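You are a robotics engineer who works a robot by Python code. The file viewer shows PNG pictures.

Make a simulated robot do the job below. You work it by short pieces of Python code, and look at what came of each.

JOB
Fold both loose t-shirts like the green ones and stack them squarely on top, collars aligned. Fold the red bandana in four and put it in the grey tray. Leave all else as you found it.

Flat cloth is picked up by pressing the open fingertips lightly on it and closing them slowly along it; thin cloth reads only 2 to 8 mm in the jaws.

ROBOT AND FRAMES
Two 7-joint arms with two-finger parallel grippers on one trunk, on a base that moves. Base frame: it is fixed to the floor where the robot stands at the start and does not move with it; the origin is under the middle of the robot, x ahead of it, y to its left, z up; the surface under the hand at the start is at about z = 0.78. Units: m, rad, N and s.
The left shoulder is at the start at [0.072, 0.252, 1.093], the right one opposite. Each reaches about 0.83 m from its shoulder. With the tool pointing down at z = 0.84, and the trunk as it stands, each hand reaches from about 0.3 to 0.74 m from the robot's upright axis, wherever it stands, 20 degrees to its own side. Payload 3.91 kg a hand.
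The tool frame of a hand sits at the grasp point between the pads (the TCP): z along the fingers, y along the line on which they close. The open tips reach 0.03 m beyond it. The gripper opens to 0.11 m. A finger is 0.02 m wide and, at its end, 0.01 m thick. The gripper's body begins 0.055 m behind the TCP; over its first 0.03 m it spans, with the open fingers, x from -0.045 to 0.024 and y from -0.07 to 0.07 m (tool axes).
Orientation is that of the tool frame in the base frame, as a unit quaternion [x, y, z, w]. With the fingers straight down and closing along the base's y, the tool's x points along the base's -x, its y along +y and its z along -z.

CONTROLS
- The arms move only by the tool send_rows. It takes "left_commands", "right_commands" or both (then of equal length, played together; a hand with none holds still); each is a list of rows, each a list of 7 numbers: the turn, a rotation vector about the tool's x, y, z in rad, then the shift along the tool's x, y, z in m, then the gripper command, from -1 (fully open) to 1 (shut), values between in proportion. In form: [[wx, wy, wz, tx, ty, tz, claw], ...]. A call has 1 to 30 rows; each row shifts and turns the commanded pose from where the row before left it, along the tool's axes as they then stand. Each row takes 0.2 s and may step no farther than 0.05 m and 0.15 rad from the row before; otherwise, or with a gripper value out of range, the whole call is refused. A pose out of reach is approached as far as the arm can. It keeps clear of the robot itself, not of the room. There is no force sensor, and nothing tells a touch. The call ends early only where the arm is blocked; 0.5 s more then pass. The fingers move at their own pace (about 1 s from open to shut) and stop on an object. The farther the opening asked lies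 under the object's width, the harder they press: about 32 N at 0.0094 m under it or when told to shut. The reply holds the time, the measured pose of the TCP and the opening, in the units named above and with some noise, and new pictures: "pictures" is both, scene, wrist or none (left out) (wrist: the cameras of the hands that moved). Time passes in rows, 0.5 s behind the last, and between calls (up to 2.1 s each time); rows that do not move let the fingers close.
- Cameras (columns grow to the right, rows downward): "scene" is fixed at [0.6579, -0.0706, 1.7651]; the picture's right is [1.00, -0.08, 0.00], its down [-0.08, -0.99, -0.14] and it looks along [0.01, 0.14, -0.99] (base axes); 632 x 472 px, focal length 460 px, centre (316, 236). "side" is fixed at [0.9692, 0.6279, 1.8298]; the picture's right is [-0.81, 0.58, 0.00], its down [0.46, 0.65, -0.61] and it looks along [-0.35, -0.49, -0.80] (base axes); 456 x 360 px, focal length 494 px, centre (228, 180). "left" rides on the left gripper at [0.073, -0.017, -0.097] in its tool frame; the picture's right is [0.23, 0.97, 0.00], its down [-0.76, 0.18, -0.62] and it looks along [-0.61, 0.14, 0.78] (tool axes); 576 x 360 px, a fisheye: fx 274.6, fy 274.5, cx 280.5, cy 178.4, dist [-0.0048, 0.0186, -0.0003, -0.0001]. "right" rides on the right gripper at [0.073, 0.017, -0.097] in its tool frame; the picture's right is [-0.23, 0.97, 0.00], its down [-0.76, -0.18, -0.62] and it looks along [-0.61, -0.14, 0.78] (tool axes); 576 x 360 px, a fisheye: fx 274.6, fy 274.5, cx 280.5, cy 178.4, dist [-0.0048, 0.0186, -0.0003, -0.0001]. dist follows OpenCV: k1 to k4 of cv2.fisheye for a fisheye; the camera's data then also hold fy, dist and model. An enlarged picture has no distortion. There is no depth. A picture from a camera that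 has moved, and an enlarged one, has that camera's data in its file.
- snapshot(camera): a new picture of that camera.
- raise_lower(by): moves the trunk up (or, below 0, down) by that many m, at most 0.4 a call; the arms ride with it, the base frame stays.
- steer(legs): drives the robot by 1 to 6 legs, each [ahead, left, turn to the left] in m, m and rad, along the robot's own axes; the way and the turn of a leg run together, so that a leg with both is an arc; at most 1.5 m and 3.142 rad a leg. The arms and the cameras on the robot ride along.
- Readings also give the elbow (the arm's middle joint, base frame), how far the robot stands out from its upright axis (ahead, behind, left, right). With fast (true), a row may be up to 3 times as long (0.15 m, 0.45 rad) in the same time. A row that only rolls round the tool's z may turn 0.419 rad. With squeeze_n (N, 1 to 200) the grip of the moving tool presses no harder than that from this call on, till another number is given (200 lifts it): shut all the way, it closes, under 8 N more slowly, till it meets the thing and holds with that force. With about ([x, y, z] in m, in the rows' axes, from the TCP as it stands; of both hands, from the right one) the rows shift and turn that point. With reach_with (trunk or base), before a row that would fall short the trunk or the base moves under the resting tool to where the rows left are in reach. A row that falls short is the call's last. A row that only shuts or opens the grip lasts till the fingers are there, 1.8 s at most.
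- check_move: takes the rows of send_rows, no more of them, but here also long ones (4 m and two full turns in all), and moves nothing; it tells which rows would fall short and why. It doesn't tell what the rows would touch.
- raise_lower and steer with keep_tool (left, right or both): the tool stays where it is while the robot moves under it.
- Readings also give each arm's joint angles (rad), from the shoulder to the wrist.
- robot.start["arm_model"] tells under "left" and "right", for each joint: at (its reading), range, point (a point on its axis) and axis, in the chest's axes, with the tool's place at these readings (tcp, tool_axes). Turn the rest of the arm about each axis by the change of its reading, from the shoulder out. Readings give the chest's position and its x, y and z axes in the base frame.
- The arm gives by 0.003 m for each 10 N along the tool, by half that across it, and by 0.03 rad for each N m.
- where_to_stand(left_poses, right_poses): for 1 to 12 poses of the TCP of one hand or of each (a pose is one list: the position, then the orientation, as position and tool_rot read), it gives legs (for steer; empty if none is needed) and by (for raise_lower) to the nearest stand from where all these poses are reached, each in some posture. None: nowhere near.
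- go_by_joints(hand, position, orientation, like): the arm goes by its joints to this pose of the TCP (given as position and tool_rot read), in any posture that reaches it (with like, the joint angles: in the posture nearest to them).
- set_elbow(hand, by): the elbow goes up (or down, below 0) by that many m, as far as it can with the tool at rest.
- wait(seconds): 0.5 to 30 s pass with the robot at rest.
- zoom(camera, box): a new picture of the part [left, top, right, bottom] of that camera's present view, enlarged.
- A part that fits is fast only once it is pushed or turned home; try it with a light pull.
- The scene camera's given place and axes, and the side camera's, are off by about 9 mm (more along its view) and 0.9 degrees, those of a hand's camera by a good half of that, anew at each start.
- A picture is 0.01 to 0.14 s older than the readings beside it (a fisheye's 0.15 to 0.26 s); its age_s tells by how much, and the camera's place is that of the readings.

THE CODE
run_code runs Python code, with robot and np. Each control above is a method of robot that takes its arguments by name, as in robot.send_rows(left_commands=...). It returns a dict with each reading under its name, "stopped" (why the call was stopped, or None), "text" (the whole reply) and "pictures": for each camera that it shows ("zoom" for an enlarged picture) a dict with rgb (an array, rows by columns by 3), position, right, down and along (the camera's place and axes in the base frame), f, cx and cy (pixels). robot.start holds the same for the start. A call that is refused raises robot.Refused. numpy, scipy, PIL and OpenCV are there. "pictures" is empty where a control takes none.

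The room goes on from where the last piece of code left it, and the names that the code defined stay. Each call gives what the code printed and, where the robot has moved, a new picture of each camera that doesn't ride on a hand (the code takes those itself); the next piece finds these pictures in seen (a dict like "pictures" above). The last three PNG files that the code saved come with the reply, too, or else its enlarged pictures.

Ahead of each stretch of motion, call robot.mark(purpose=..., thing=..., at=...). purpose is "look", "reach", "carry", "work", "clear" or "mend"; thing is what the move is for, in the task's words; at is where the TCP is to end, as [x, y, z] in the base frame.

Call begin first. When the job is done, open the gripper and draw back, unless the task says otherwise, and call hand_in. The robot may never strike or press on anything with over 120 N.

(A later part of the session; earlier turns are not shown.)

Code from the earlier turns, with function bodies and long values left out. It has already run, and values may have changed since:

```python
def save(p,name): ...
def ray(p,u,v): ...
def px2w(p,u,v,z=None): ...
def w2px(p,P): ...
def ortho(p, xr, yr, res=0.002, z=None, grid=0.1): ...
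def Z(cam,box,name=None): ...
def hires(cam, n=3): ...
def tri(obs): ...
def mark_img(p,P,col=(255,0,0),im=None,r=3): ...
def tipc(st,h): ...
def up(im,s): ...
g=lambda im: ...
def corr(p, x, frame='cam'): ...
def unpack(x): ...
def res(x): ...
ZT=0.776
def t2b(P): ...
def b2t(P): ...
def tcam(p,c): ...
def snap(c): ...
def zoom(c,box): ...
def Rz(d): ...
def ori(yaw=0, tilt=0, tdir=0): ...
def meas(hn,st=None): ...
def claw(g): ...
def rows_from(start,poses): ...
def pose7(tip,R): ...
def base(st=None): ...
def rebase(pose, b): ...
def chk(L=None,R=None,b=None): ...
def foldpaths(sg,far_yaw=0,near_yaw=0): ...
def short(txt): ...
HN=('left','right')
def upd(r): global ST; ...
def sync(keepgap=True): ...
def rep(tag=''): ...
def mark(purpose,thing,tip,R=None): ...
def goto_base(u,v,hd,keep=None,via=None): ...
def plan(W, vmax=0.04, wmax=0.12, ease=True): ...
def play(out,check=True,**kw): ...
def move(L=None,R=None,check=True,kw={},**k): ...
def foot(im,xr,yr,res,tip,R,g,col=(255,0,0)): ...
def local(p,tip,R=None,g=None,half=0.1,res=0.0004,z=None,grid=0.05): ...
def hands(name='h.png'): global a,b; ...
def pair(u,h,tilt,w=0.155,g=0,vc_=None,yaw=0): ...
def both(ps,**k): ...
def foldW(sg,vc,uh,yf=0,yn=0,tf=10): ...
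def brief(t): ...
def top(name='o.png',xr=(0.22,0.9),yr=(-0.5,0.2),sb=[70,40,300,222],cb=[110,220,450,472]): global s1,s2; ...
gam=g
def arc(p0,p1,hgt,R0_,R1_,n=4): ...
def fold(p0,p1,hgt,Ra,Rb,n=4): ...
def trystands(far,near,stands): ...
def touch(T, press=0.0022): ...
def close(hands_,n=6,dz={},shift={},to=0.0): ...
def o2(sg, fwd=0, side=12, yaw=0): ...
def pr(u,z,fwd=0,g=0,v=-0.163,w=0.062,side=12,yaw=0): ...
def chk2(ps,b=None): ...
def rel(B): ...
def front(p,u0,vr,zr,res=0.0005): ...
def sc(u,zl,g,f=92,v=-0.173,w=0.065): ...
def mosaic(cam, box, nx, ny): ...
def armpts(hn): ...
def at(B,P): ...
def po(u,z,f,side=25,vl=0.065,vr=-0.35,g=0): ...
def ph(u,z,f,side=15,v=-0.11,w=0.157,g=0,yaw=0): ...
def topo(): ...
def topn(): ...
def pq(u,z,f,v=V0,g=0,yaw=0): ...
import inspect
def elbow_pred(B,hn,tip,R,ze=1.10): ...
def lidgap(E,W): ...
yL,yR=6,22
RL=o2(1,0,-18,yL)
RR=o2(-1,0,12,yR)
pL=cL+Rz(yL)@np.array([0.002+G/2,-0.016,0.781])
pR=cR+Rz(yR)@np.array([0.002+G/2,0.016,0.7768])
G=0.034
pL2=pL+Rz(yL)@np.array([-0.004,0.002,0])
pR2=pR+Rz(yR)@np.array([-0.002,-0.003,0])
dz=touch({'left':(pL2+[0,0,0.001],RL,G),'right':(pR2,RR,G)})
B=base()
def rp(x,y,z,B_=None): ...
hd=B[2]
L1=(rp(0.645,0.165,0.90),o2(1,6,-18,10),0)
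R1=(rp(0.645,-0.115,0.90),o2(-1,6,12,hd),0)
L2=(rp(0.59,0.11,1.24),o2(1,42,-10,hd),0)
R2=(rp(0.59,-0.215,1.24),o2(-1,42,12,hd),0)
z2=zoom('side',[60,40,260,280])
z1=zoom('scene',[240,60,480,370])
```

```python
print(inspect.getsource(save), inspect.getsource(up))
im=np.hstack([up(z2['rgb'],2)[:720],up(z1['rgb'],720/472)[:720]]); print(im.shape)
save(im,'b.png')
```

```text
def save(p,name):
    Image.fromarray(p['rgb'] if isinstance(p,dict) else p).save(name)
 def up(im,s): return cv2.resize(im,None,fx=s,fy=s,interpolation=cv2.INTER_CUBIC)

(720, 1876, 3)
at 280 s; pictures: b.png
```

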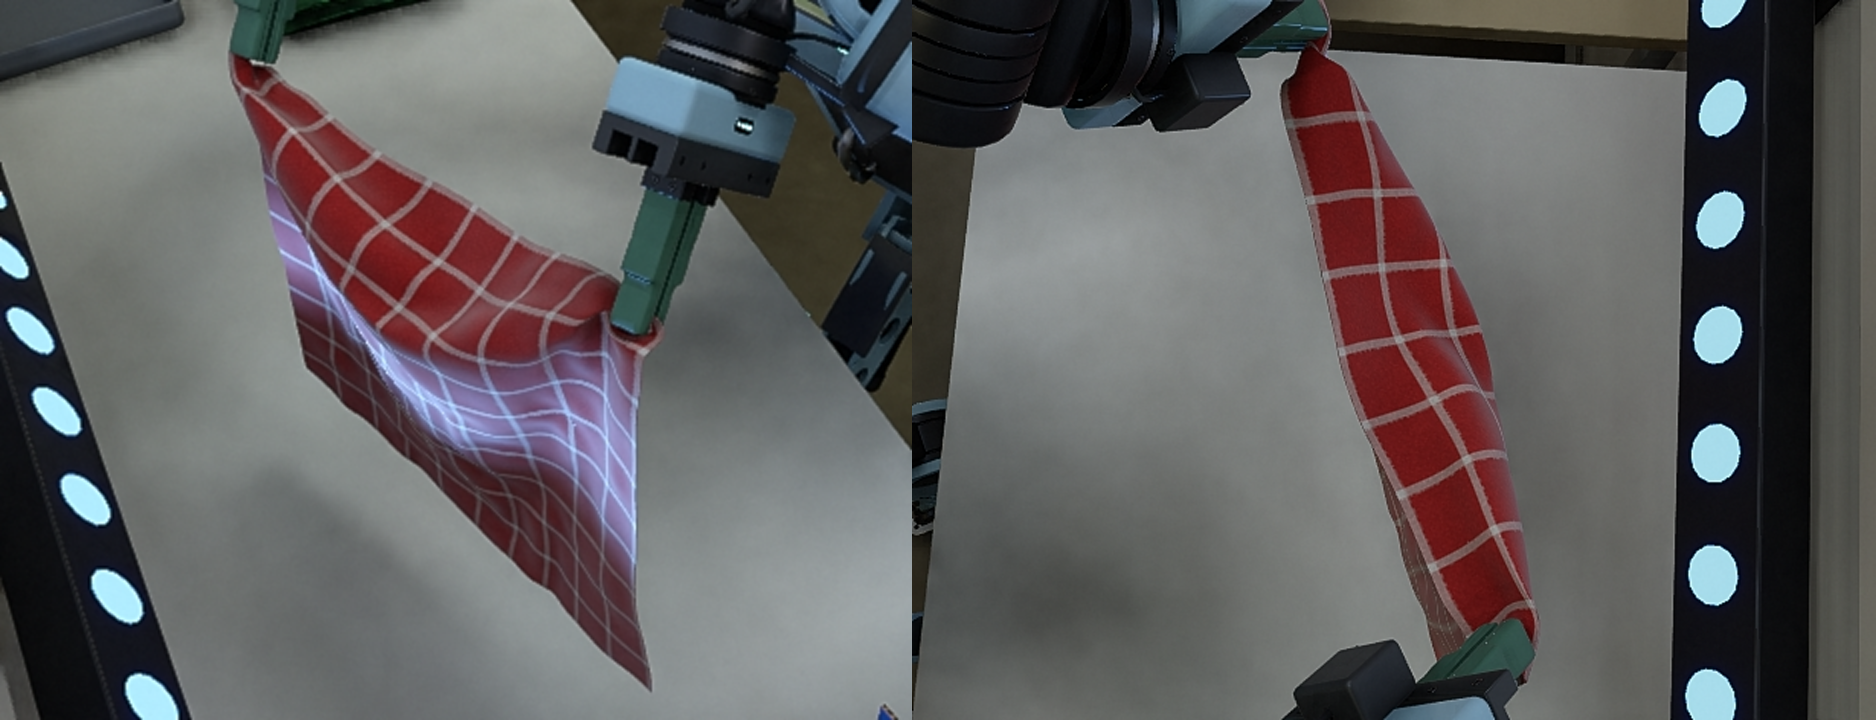

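```python
a,b=snap('left'),snap('right')
cBL,e1=tri([(z2,650/2,689/2),(a,132,37)]); print('bottom left',cBL,e1, np.linalg.norm(cBL-meas('left')[0]))
s=720/472
pts=[((1285,125),(560,257)),((1308,202),(517,238)),((1325,277),(477,208)),((1340,353),(430,183)),((1365,428),(378,152)),((1400,497),(330,118)),((1432,571),(280,85))]
Q=[]
for (x,y),(x2,y2) in pts:
    q,e=tri([(z1,(x-912)/s,y/s),(z2,x2/2,y2/2)]); Q.append(q); print(q.round(3),e.round(4))
Q=np.array(Q); print(np.linalg.norm(np.diff(Q,axis=0),axis=1).round(4), np.linalg.norm(Q[0]-meas('left')[0]), np.linalg.norm(Q[-1]-meas('right')[0]))
za=zoom('left',[90,20,330,230]); zb=zoom('right',[240,0,480,210])
save(np.hstack([gam(za['rgb']),gam(zb['rgb'])]),'c.png')
```

```text
bottom left [0.6555 0.3206 0.8792] [0.0033 0.0033] 0.3624655246192209
[0.651 0.23  1.242] [0.0127 0.0127]
[0.664 0.196 1.231] [0.0116 0.0116]
[0.674 0.159 1.226] [0.0108 0.0108]
[0.687 0.121 1.22 ] [0.0133 0.0133]
[0.704 0.083 1.22 ] [0.0151 0.0151]
[0.722 0.05  1.228] [0.0144 0.0144]
[0.74  0.015 1.233] [0.0154 0.0154]
[0.0387 0.0385 0.0403 0.0413 0.0388 0.0398] 0.06187339108531392 0.03564352584465205
at 280 s; pictures: c.png
```

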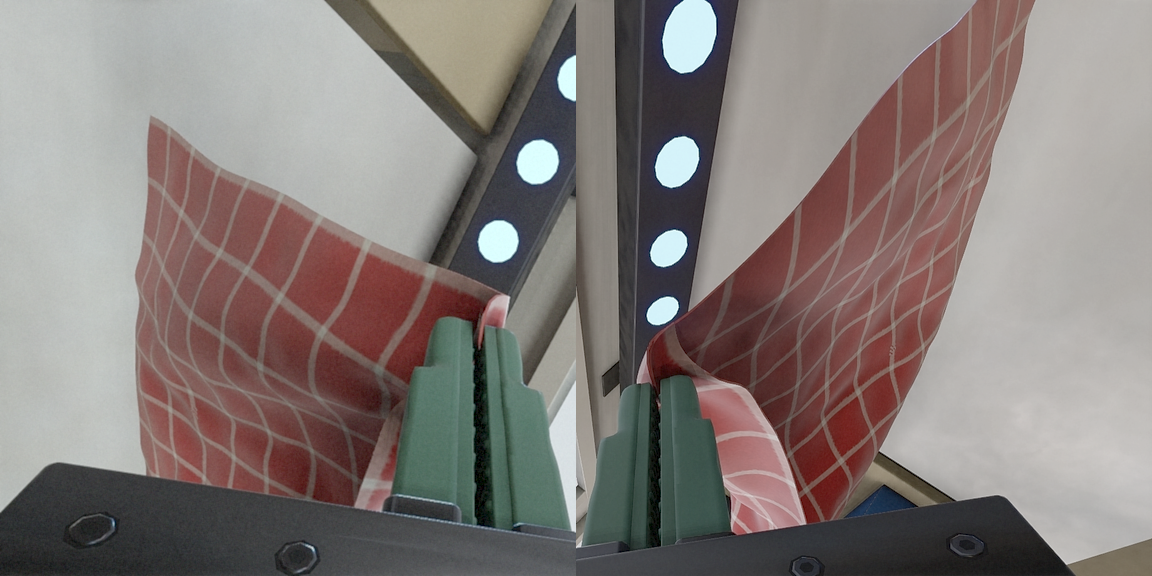

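```python
def bp(u,h,fwd,vc=-0.03,w=0.183,g=0,yaw=0):
    return ((np.array([u,vc+w,0.785+h]),o2(1,fwd,-18,yaw),g),(np.array([u,vc-w,0.780+h]),o2(-1,fwd,12,yaw),g))
for bu in (-0.05,-0.08,-0.10):
    Bt=(bu,-0.03,0)
    path=[bp(0.375,0.40,35),bp(0.42,0.355,32),bp(0.655,0.18,22),bp(0.60,0.15,18),bp(0.52,0.11,12),bp(0.44,0.01,3)]
    print(Bt,chk([p[0] for p in path],[p[1] for p in path],b=Bt)[:500])
```

```text
(-0.05, -0.03, 0) left hand would fall short: row 1, 2, 3 (row 1: the arm would meet the robot's body; short by 0.129 m and 0.122 rad; another posture of the arm reaches the last pose; with reach_with the robot looks for a place from which the rows are in reach)
(-0.08, -0.03, 0) left hand would fall short: row 1, 2 (row 1: the arm would meet the robot's body; short by 0.097 m and 0.105 rad; another posture of the arm reaches the last pose; with reach_with the robot looks for a place from which the rows are in reach)
(-0.1, -0.03, 0) left hand would fall short: row 1, 2 (row 1: the arm would meet the robot's body; short by 0.075 m and 0.105 rad; another posture of the arm reaches the last pose; with reach_with the robot looks for a place from which the rows are in reach)
at 280 s; pictures: scene, side
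```

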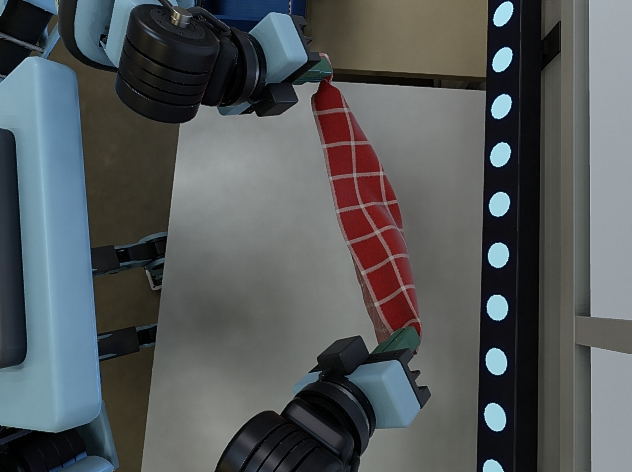

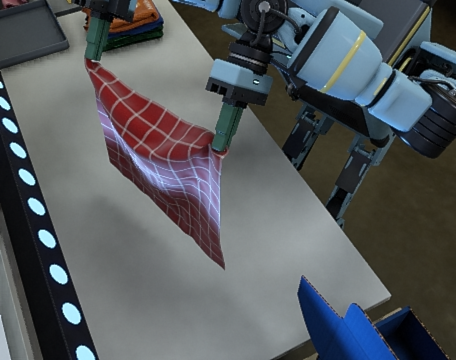

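```python
def bp(u,h,fwd,sl=-18,vc=-0.03,w=0.183,g=0,yaw=0):
    return ((np.array([u,vc+w,0.785+h]),o2(1,fwd,sl,yaw),g),(np.array([u,vc-w,0.780+h]),o2(-1,fwd,12,yaw),g))
for bu in (-0.06,-0.08,-0.10):
  for f0 in (5,15):
    Bt=(bu,-0.03,0)
    path=[bp(0.385,0.39,f0,3),bp(0.42,0.355,f0+2,2),bp(0.655,0.18,22,-6),bp(0.60,0.15,18,-8),bp(0.52,0.11,12,-10),bp(0.44,0.01,3,-12)]
    print(Bt,f0,chk([p[0] for p in path],[p[1] for p in path],b=Bt)[:300])
```

```text
(-0.06, -0.03, 0) 5 every row is in reach
(-0.06, -0.03, 0) 15 every row is in reach
(-0.08, -0.03, 0) 5 every row is in reach
(-0.08, -0.03, 0) 15 every row is in reach
(-0.1, -0.03, 0) 5 every row is in reach
(-0.1, -0.03, 0) 15 every row is in reach
at 280 s; pictures: scene, side
```

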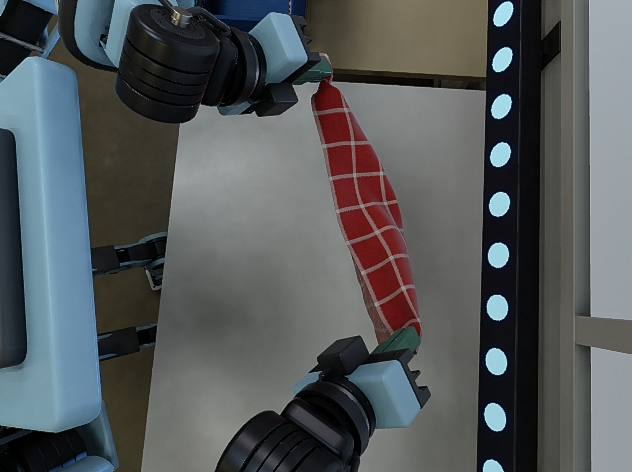

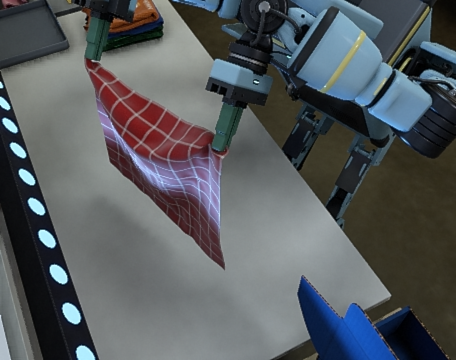

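```python
P0=bp(0.385,0.395,10,3,w=0.181)
mark('carry','red bandana',P0[0][0],P0[0][1])
r=goto_base(-0.07,-0.03,0); print(r['stopped'])
print(both([P0],vmax=0.035)); rep()
hands('h.png')
```

```text
None
True
 t=284.0 base=[-0.072 -0.035  0.257]
  left tip [0.3837 0.1494 1.1802] err(mm) [-1.3 -1.6  0.2] rot 0.4 gap 0.0019
  right tip [ 0.3833 -0.2096  1.1753] err(mm) [-1.7  1.4  0.3] rot 0.3 gap 0.0016
at 284 s; pictures: scene, side, h.png
```

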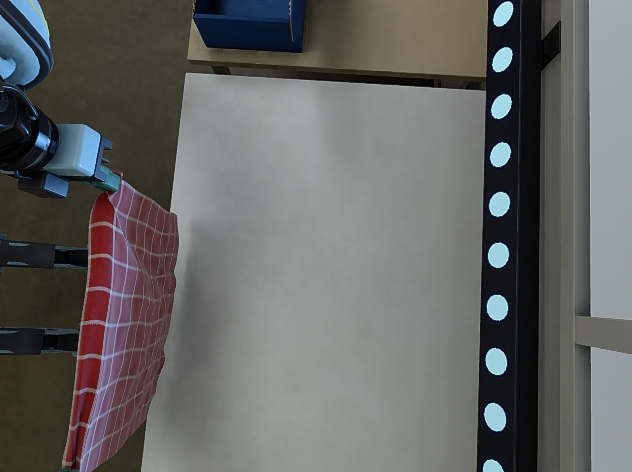

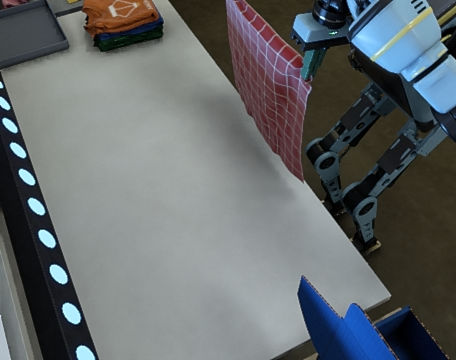

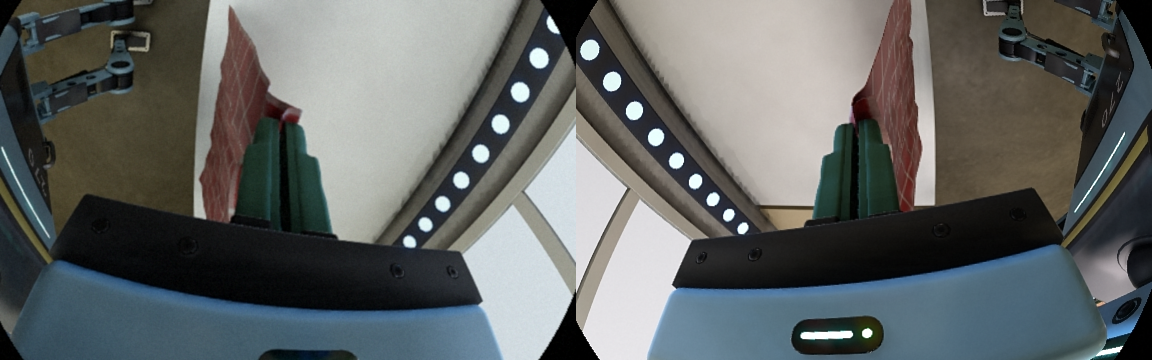

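```python
W_=0.178
P1=bp(0.43,0.362,13,1,w=W_); P2=bp(0.675,0.175,25,-6,w=W_)
mark('work','red bandana',P2[0][0],P2[0][1])
print(both([P1,P2],vmax=0.03)); rep()
top(xr=(0.28,0.80),yr=(-0.32,0.26)); hands('h.png')
```

```text
True
 t=287.1 base=[-0.072 -0.035  0.257]
  left tip [0.6738 0.1471 0.96  ] err(mm) [-1.2 -0.9 -0. ] rot 0.1 gap 0.0019
  right tip [ 0.6745 -0.2082  0.9557] err(mm) [-0.5 -0.2  0.7] rot 0.2 gap 0.0016
at 287 s; pictures: scene, side, o.png, h.png
```

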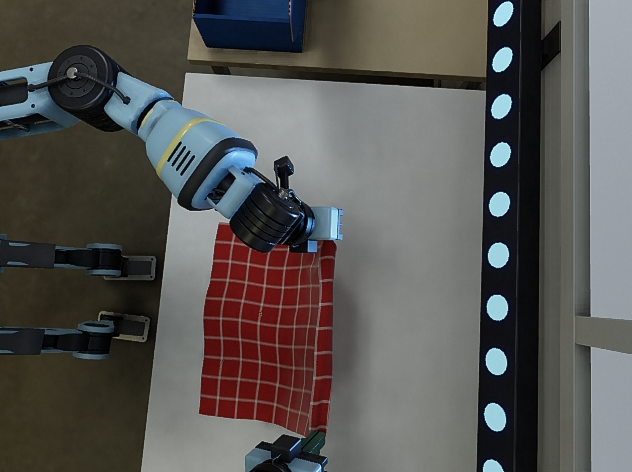

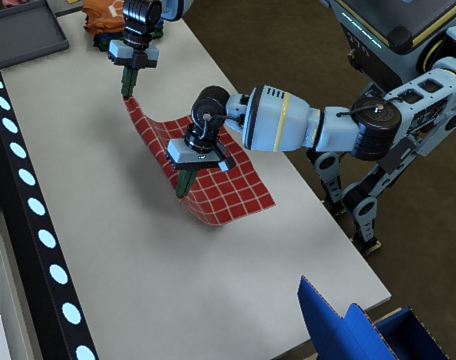

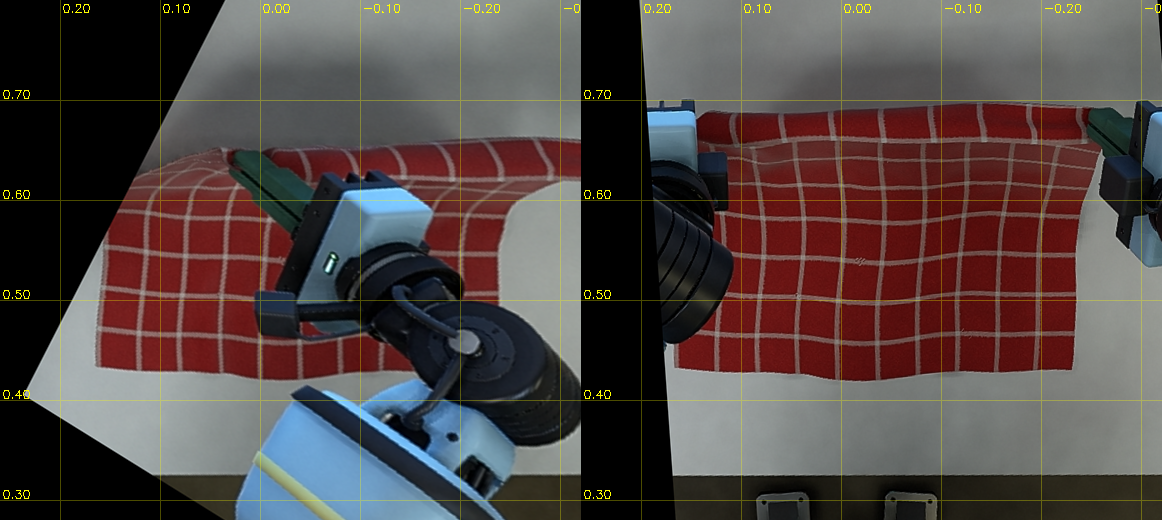

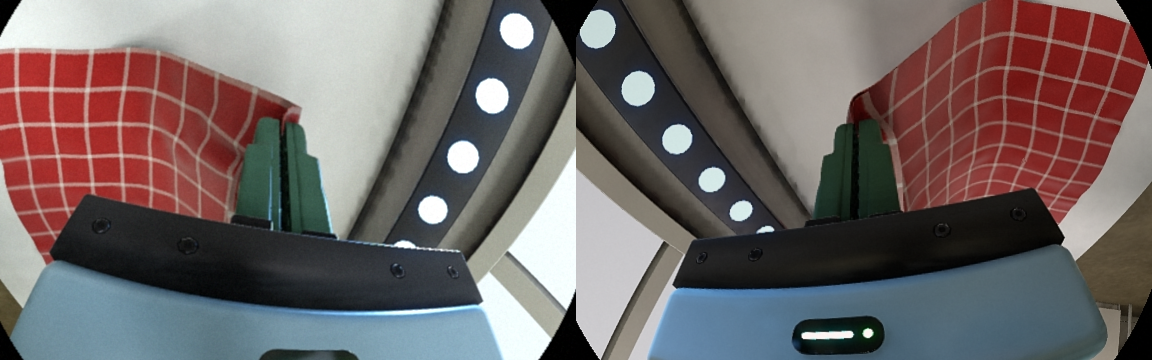

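```python
z2=zoom('side',[110,80,290,230]); z1=zoom('scene',[180,210,400,460])
save(np.hstack([gam(up(z2['rgb'],2)[:720]),gam(up(z1['rgb'],720/472)[:720])]),'b.png')
za=zoom('left',[170,40,350,230]); zb=zoom('right',[230,40,410,230])
save(np.hstack([gam(za['rgb']),gam(zb['rgb'])]),'c.png')
```

```text
at 287 s; pictures: b.png, c.png
```

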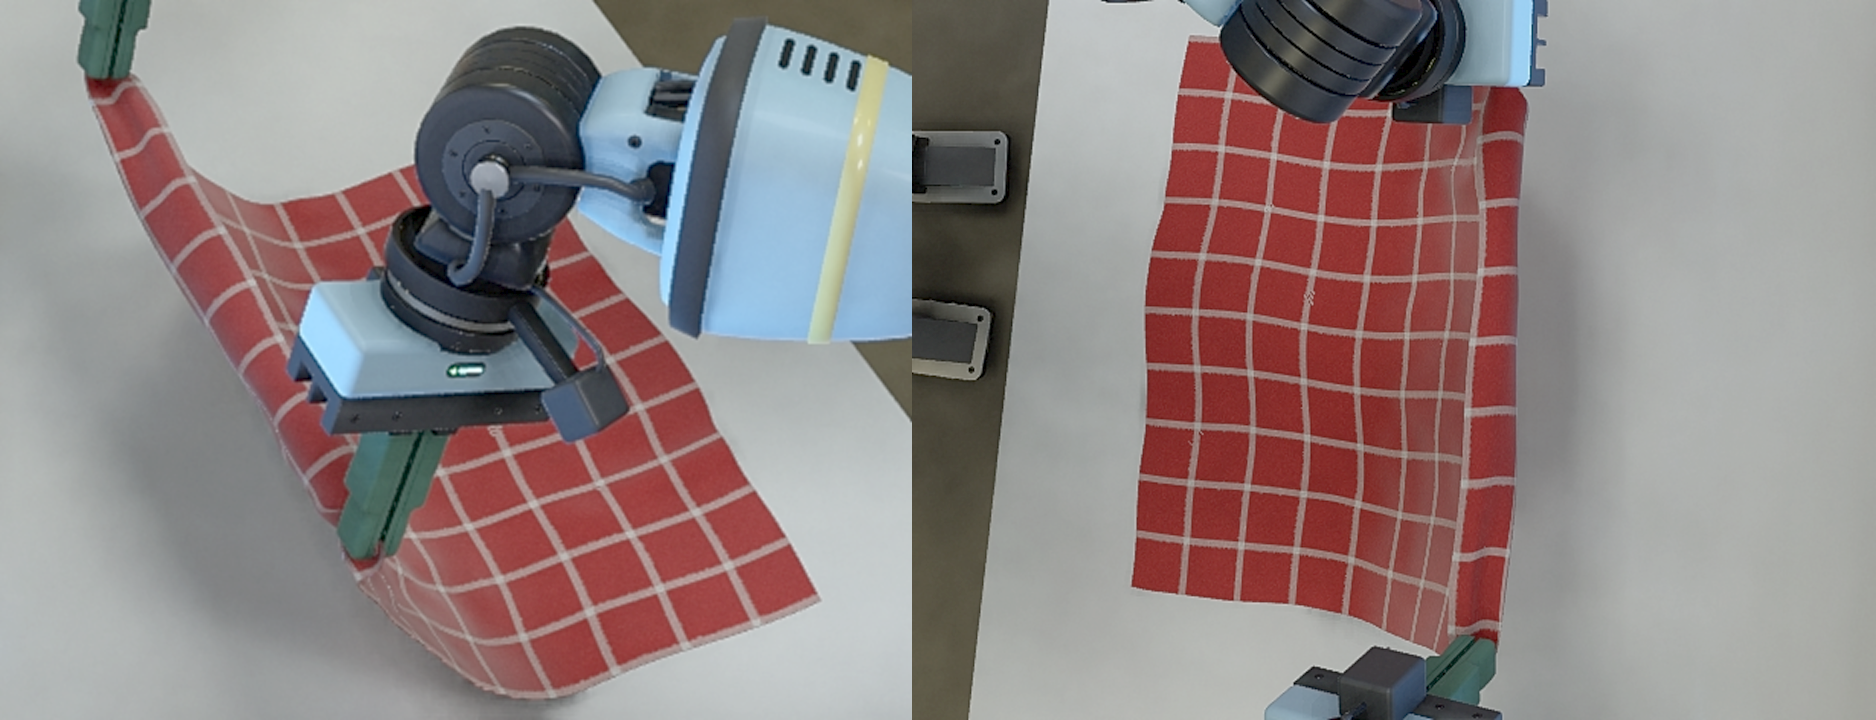

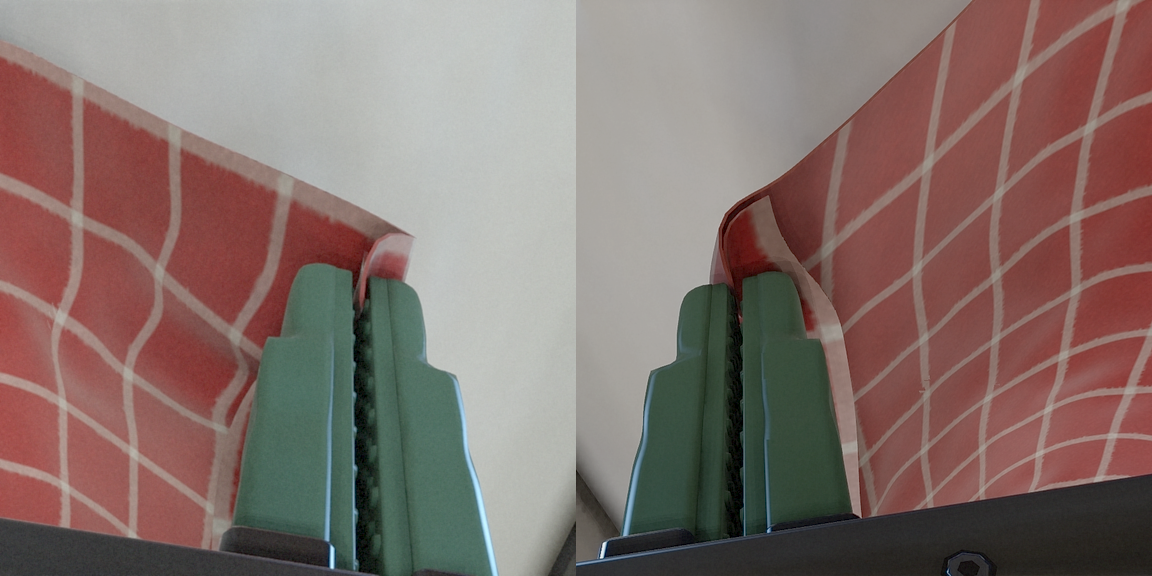

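```python
vc=-0.033
Pa=bp(0.60,0.15,18,-9,vc=vc,w=0.179); Pb=bp(0.525,0.105,12,-12,vc=vc,w=0.180); Pc=bp(0.478,0.045,8,-15,vc=vc,w=0.181)
mark('work','red bandana',[0.465,vc+0.181,0.79],Pc[0][1])
print(both([Pa,Pb,Pc],vmax=0.03)); rep()
top(xr=(0.33,0.73),yr=(-0.32,0.26)); hands('h.png')
z2=zoom('side',[110,80,300,230]); z1=zoom('scene',[170,200,390,450])
save(np.hstack([gam(up(z2['rgb'],2)[:720]),gam(up(z1['rgb'],720/472)[:720])]),'b.png')
```

```text
True
 t=289.7 base=[-0.072 -0.035  0.257]
  left tip [0.4758 0.1463 0.8299] err(mm) [-2.2 -1.7 -0.1] rot 0.4 gap 0.0019
  right tip [ 0.4768 -0.2139  0.8249] err(mm) [-1.2  0.1 -0.1] rot 0.4 gap 0.0016
at 290 s; pictures: scene, side, o.png, h.png, b.png
```

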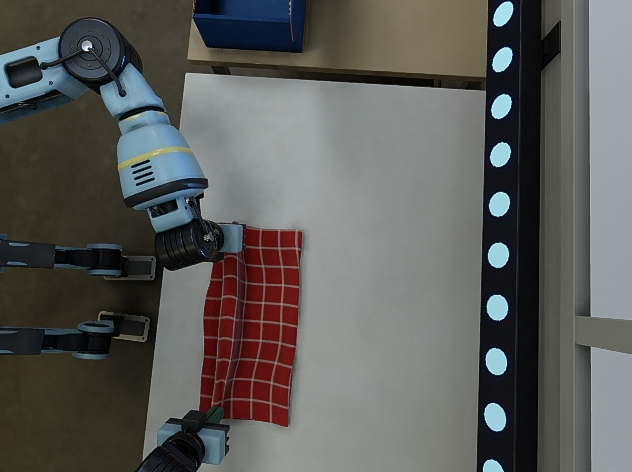

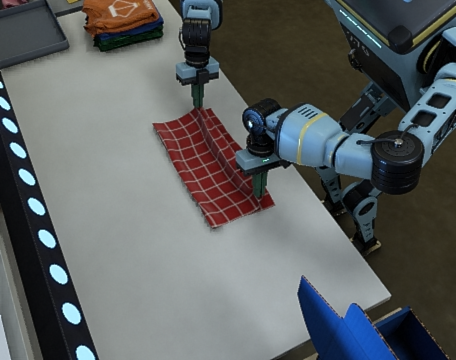

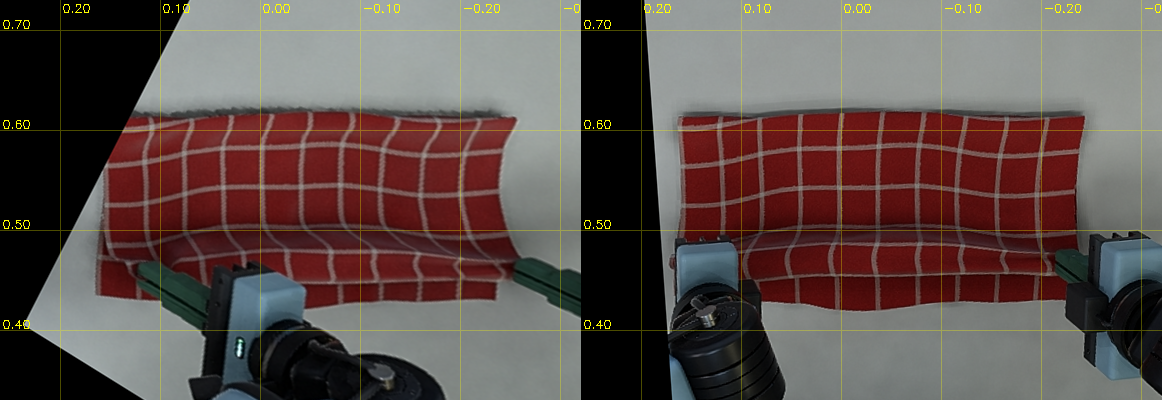

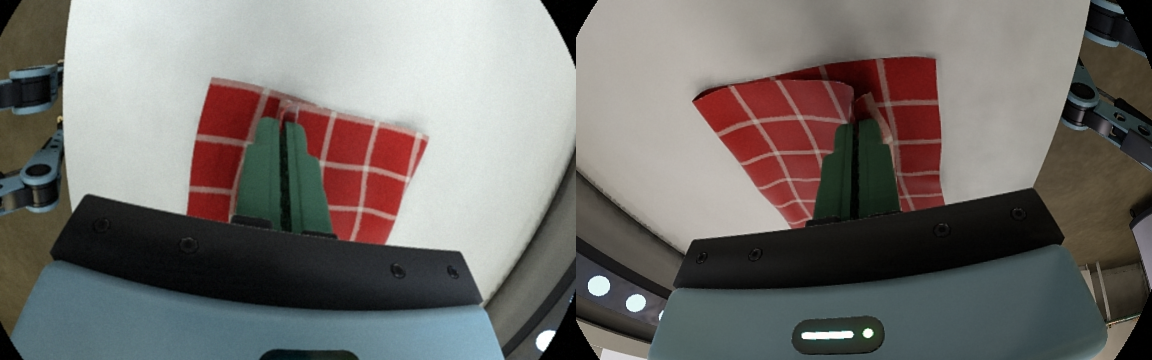

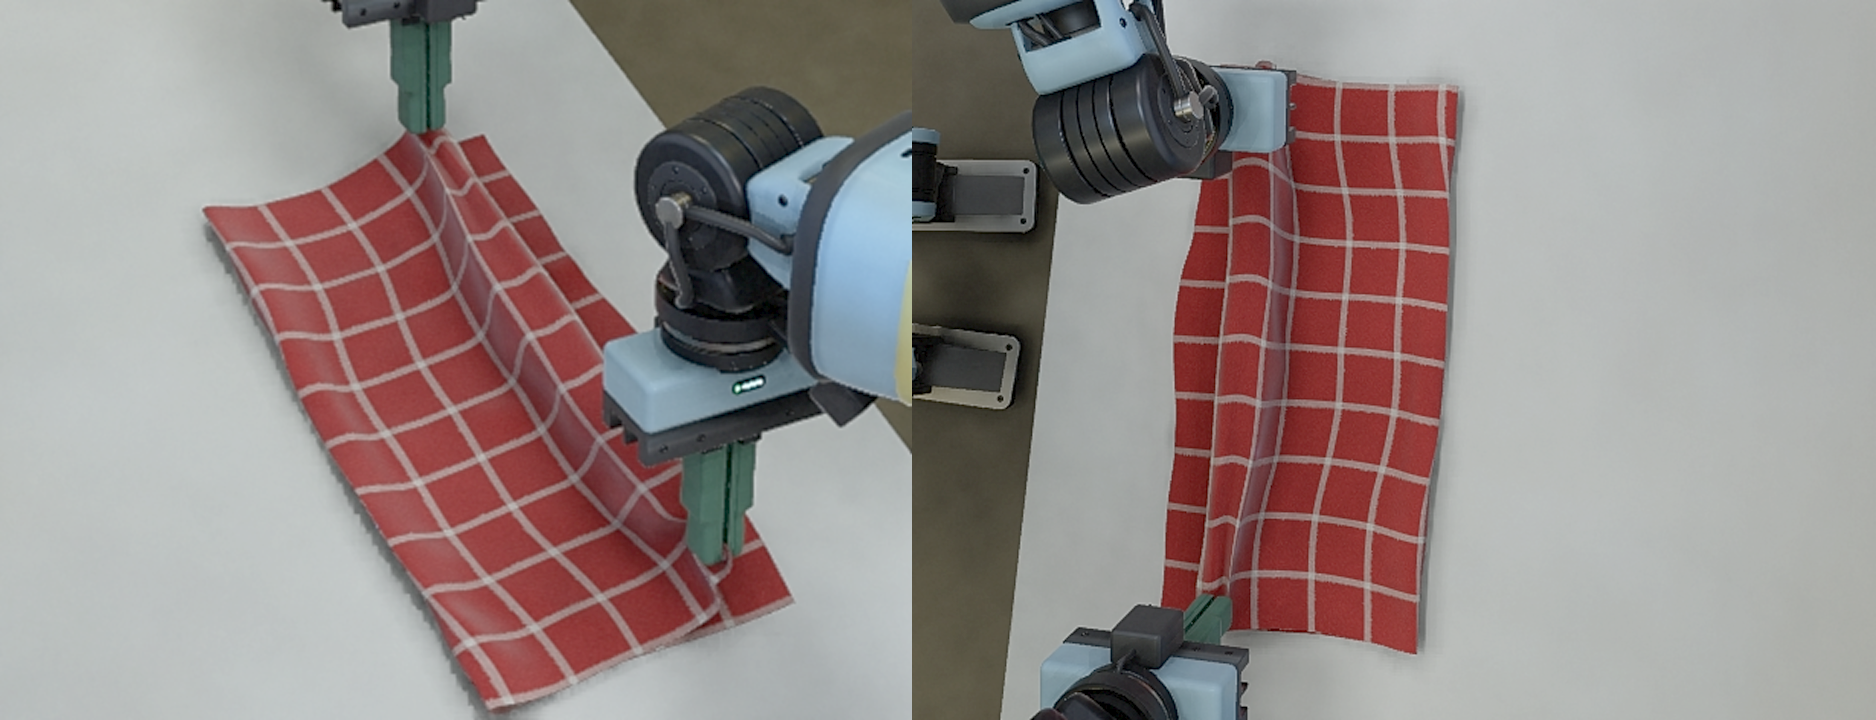

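```python
path=[bp(0.55,0.12,10,-13,vc=vc,w=0.181),bp(0.63,0.168,14,-10,vc=vc,w=0.180),bp(0.585,0.132,12,-12,vc=vc,w=0.181),bp(0.527,0.077,9,-14,vc=vc,w=0.182),bp(0.482,0.03,6,-16,vc=vc,w=0.183)]
mark('mend','red bandana',path[-1][0][0],path[-1][0][1])
print(both(path,vmax=0.03)); rep()
top(xr=(0.33,0.73),yr=(-0.32,0.26)); hands('h.png')
z2=zoom('side',[110,80,300,230]); z1=zoom('scene',[170,200,390,450])
save(np.hstack([gam(up(z2['rgb'],2)[:720]),gam(up(z1['rgb'],720/472)[:720])]),'b.png')
```

```text
True
 t=293.2 base=[-0.072 -0.035  0.257]
  left tip [0.4799 0.1473 0.815 ] err(mm) [-2.1 -2.7 -0. ] rot 0.3 gap 0.0019
  right tip [ 0.4819 -0.215   0.81  ] err(mm) [-0.1  1.   0. ] rot 0.3 gap 0.0016
at 293 s; pictures: scene, side, o.png, h.png, b.png
```

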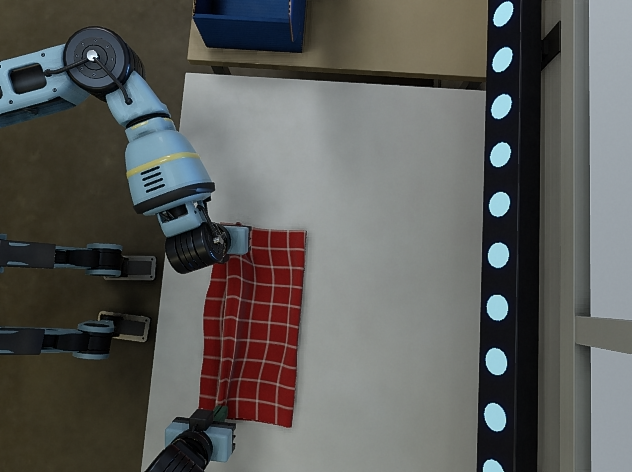

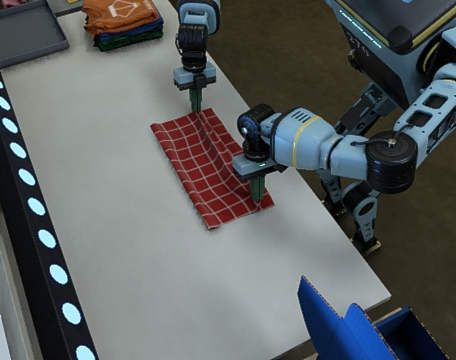

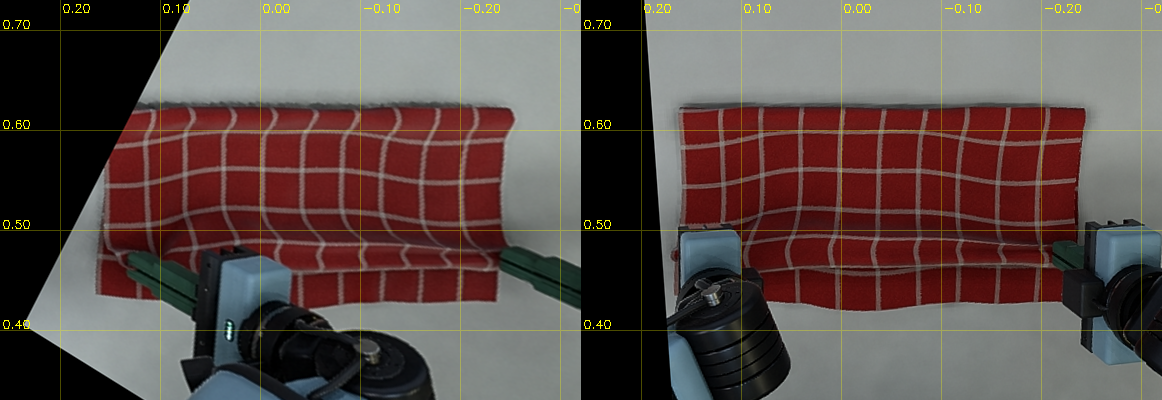

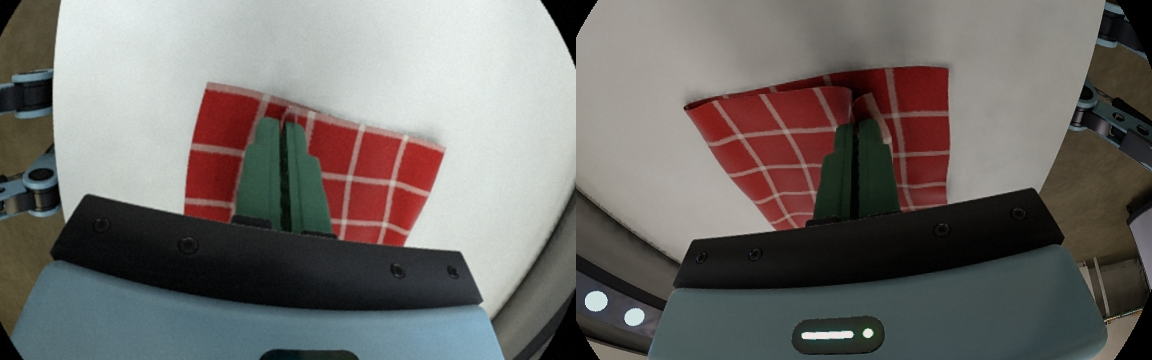

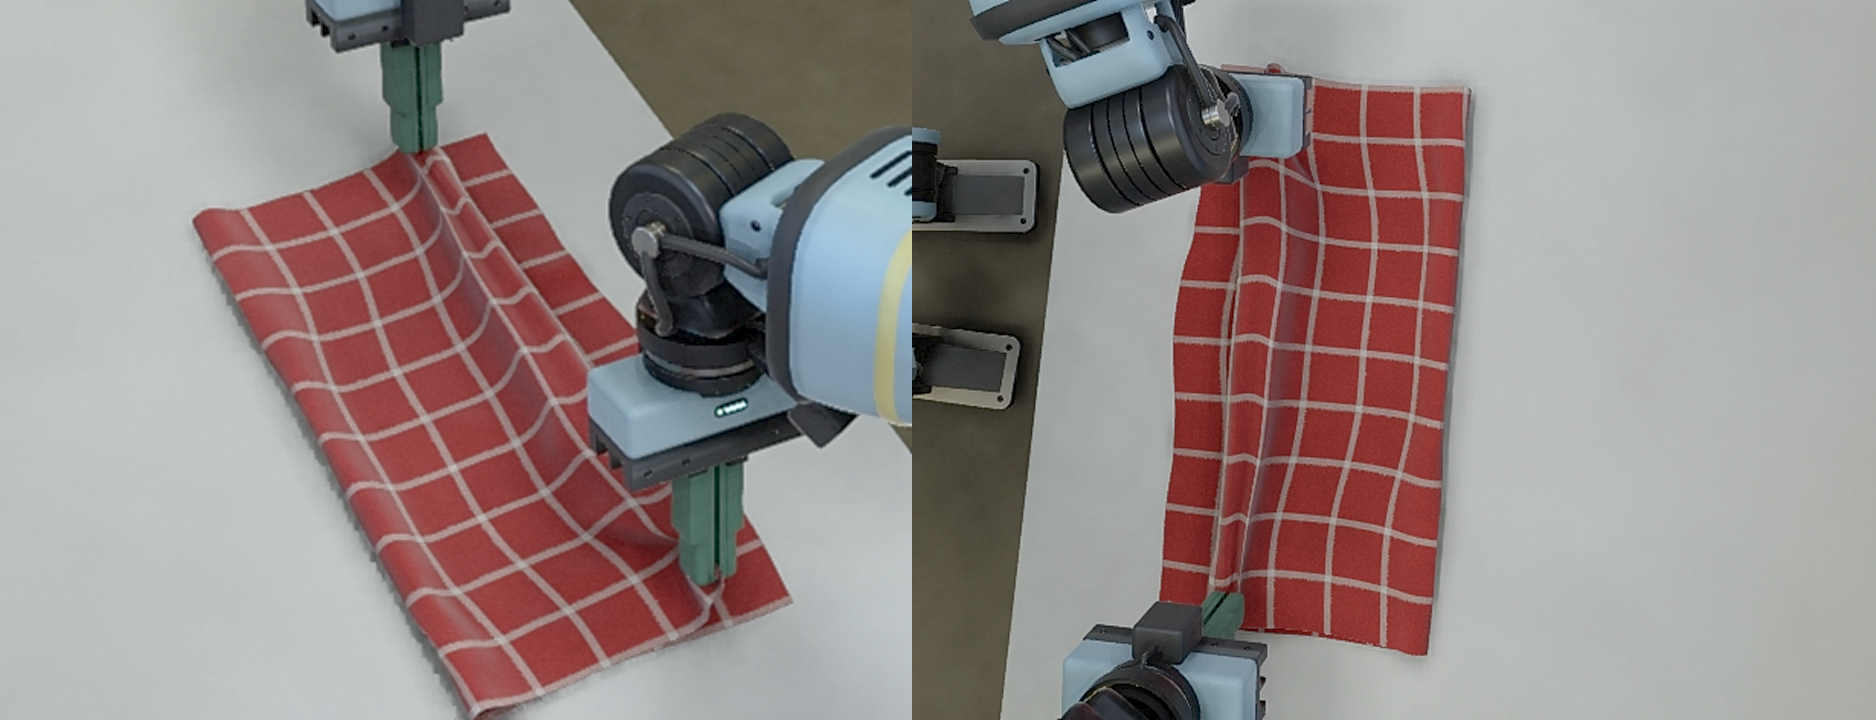

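```python
Pd=bp(0.466,0.017,4,-17,vc=vc,w=0.182)
mark('work','red bandana',Pd[0][0],Pd[0][1])
print(both([Pd],vmax=0.015))
Pe=bp(0.452,0.016,3,-17,vc=vc,w=0.182,g=0.045); Pf=bp(0.445,0.07,3,-10,vc=vc,w=0.182,g=0.045)
mark('clear','red bandana',Pf[0][0],Pf[0][1])
print(both([Pe],vmax=0.005)); print(both([Pf],vmax=0.025)); rep()
top(xr=(0.33,0.73),yr=(-0.32,0.26)); hands('h.png')
z2=zoom('side',[110,80,300,230]); z1=zoom('scene',[170,200,390,450])
save(np.hstack([gam(up(z2['rgb'],2)[:720]),gam(up(z1['rgb'],720/472)[:720])]),'b.png')
```

```text
True
True
True
 t=296.5 base=[-0.072 -0.035  0.257]
  left tip [0.4441 0.1488 0.8557] err(mm) [-0.9 -0.2  0.7] rot 0.2 gap 0.0449
  right tip [ 0.4447 -0.2157  0.8503] err(mm) [-0.3 -0.7  0.3] rot 0.3 gap 0.0454
at 296 s; pictures: scene, side, o.png, h.png, b.png
```

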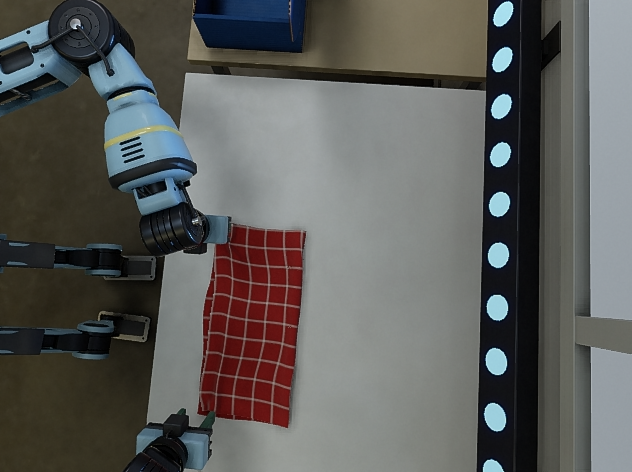

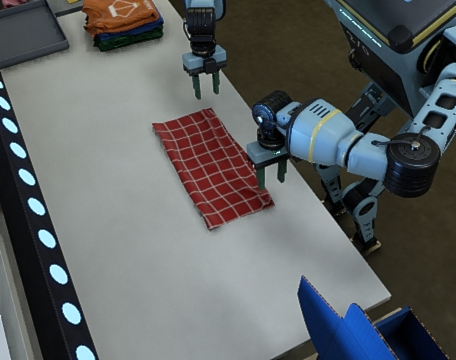

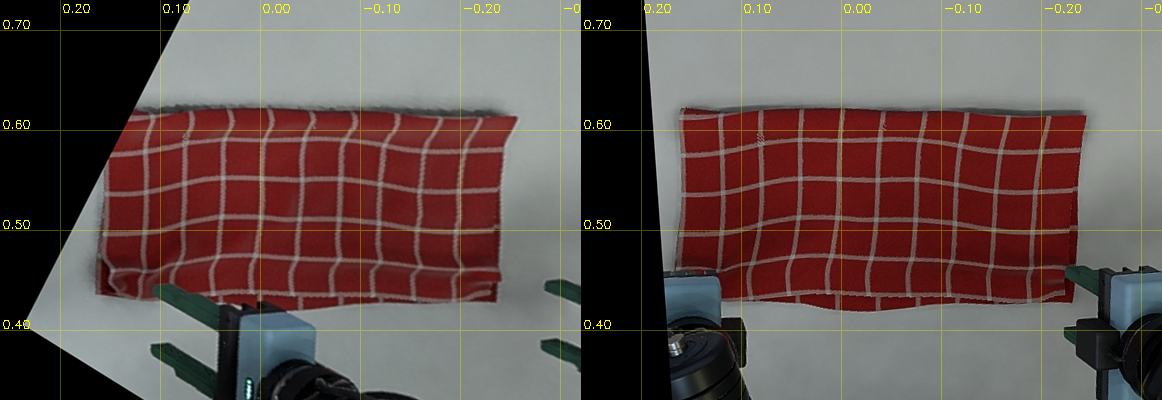

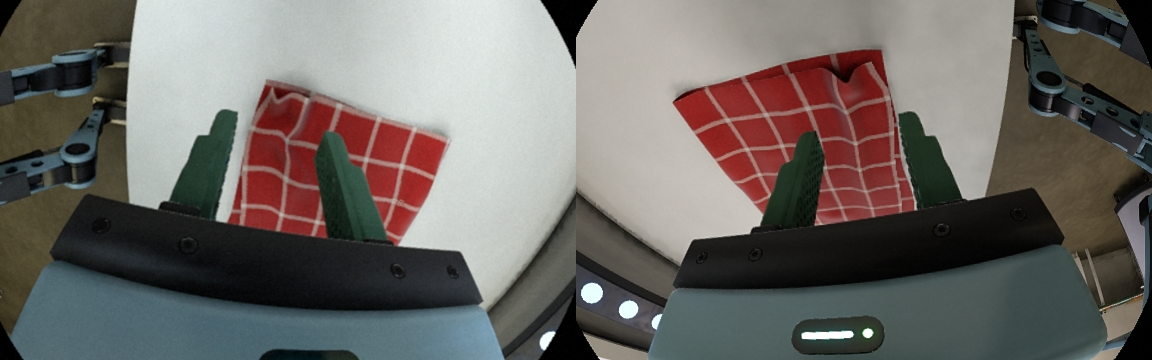

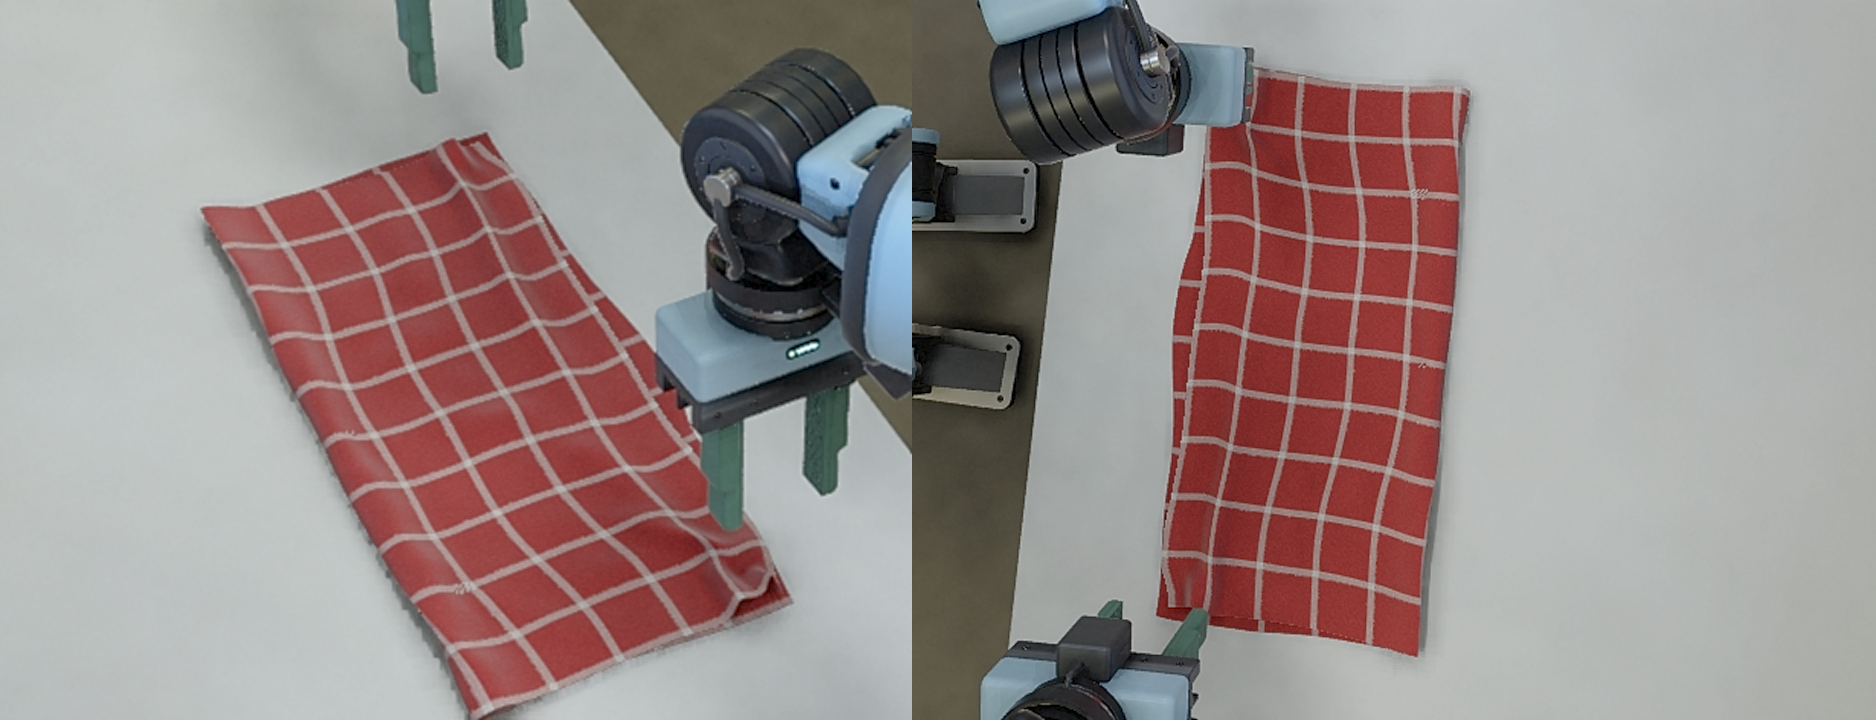

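```python
a,b=snap('left'),snap('right'); z1=zoom('scene',[180,340,320,450])
xr,yr=(0.39,0.66),(-0.29,-0.12)
save(np.hstack([gam(ortho(b,xr,yr,0.0004,z=ZT+0.003,grid=0.02)),gam(ortho(z1,xr,yr,0.0004,z=ZT+0.003,grid=0.02))]),'a.png')
def sp(c,h,fwd,yaw,w=0.074,side=10,g=0):
    # side-by-side pair about centre c=(u,v); pair's forward = yaw
    d=Rz(yaw)@np.array([0,w,0]); c=np.array([c[0],c[1],0.])
    return ((c+d+[0,0,0.785+h],o2(1,fwd,side,yaw),g),(c-d+[0,0,0.780+h],o2(-1,fwd,side,yaw),g))
def ahead(B,x,y=0): return rp(x,y,0,B)[:2]
cP=(0.526,-0.219)
for Bt in [(0.08,-0.50,32),(0.06,-0.46,28),(0.09,-0.53,38),(0.07,-0.42,25)]:
    hd=Bt[2]
    path=[sp(cP,0.05,0,87,g=0.04),sp(cP,0,0,87,g=0.04),sp((0.535,-0.17),0.2,8,75),sp(ahead(Bt,0.51),0.39,8,hd),sp(ahead(Bt,0.745),0.175,30,hd),sp(ahead(Bt,0.56),0.015,3,hd)]
    print(Bt,chk([p[0] for p in path],[p[1] for p in path],b=Bt)[:420])
```

```text
(0.08, -0.5, 32) every row is in reach
(0.06, -0.46, 28) every row is in reach
(0.09, -0.53, 38) every row is in reach
(0.07, -0.42, 25) every row is in reach
at 296 s; pictures: scene, side, a.png
```

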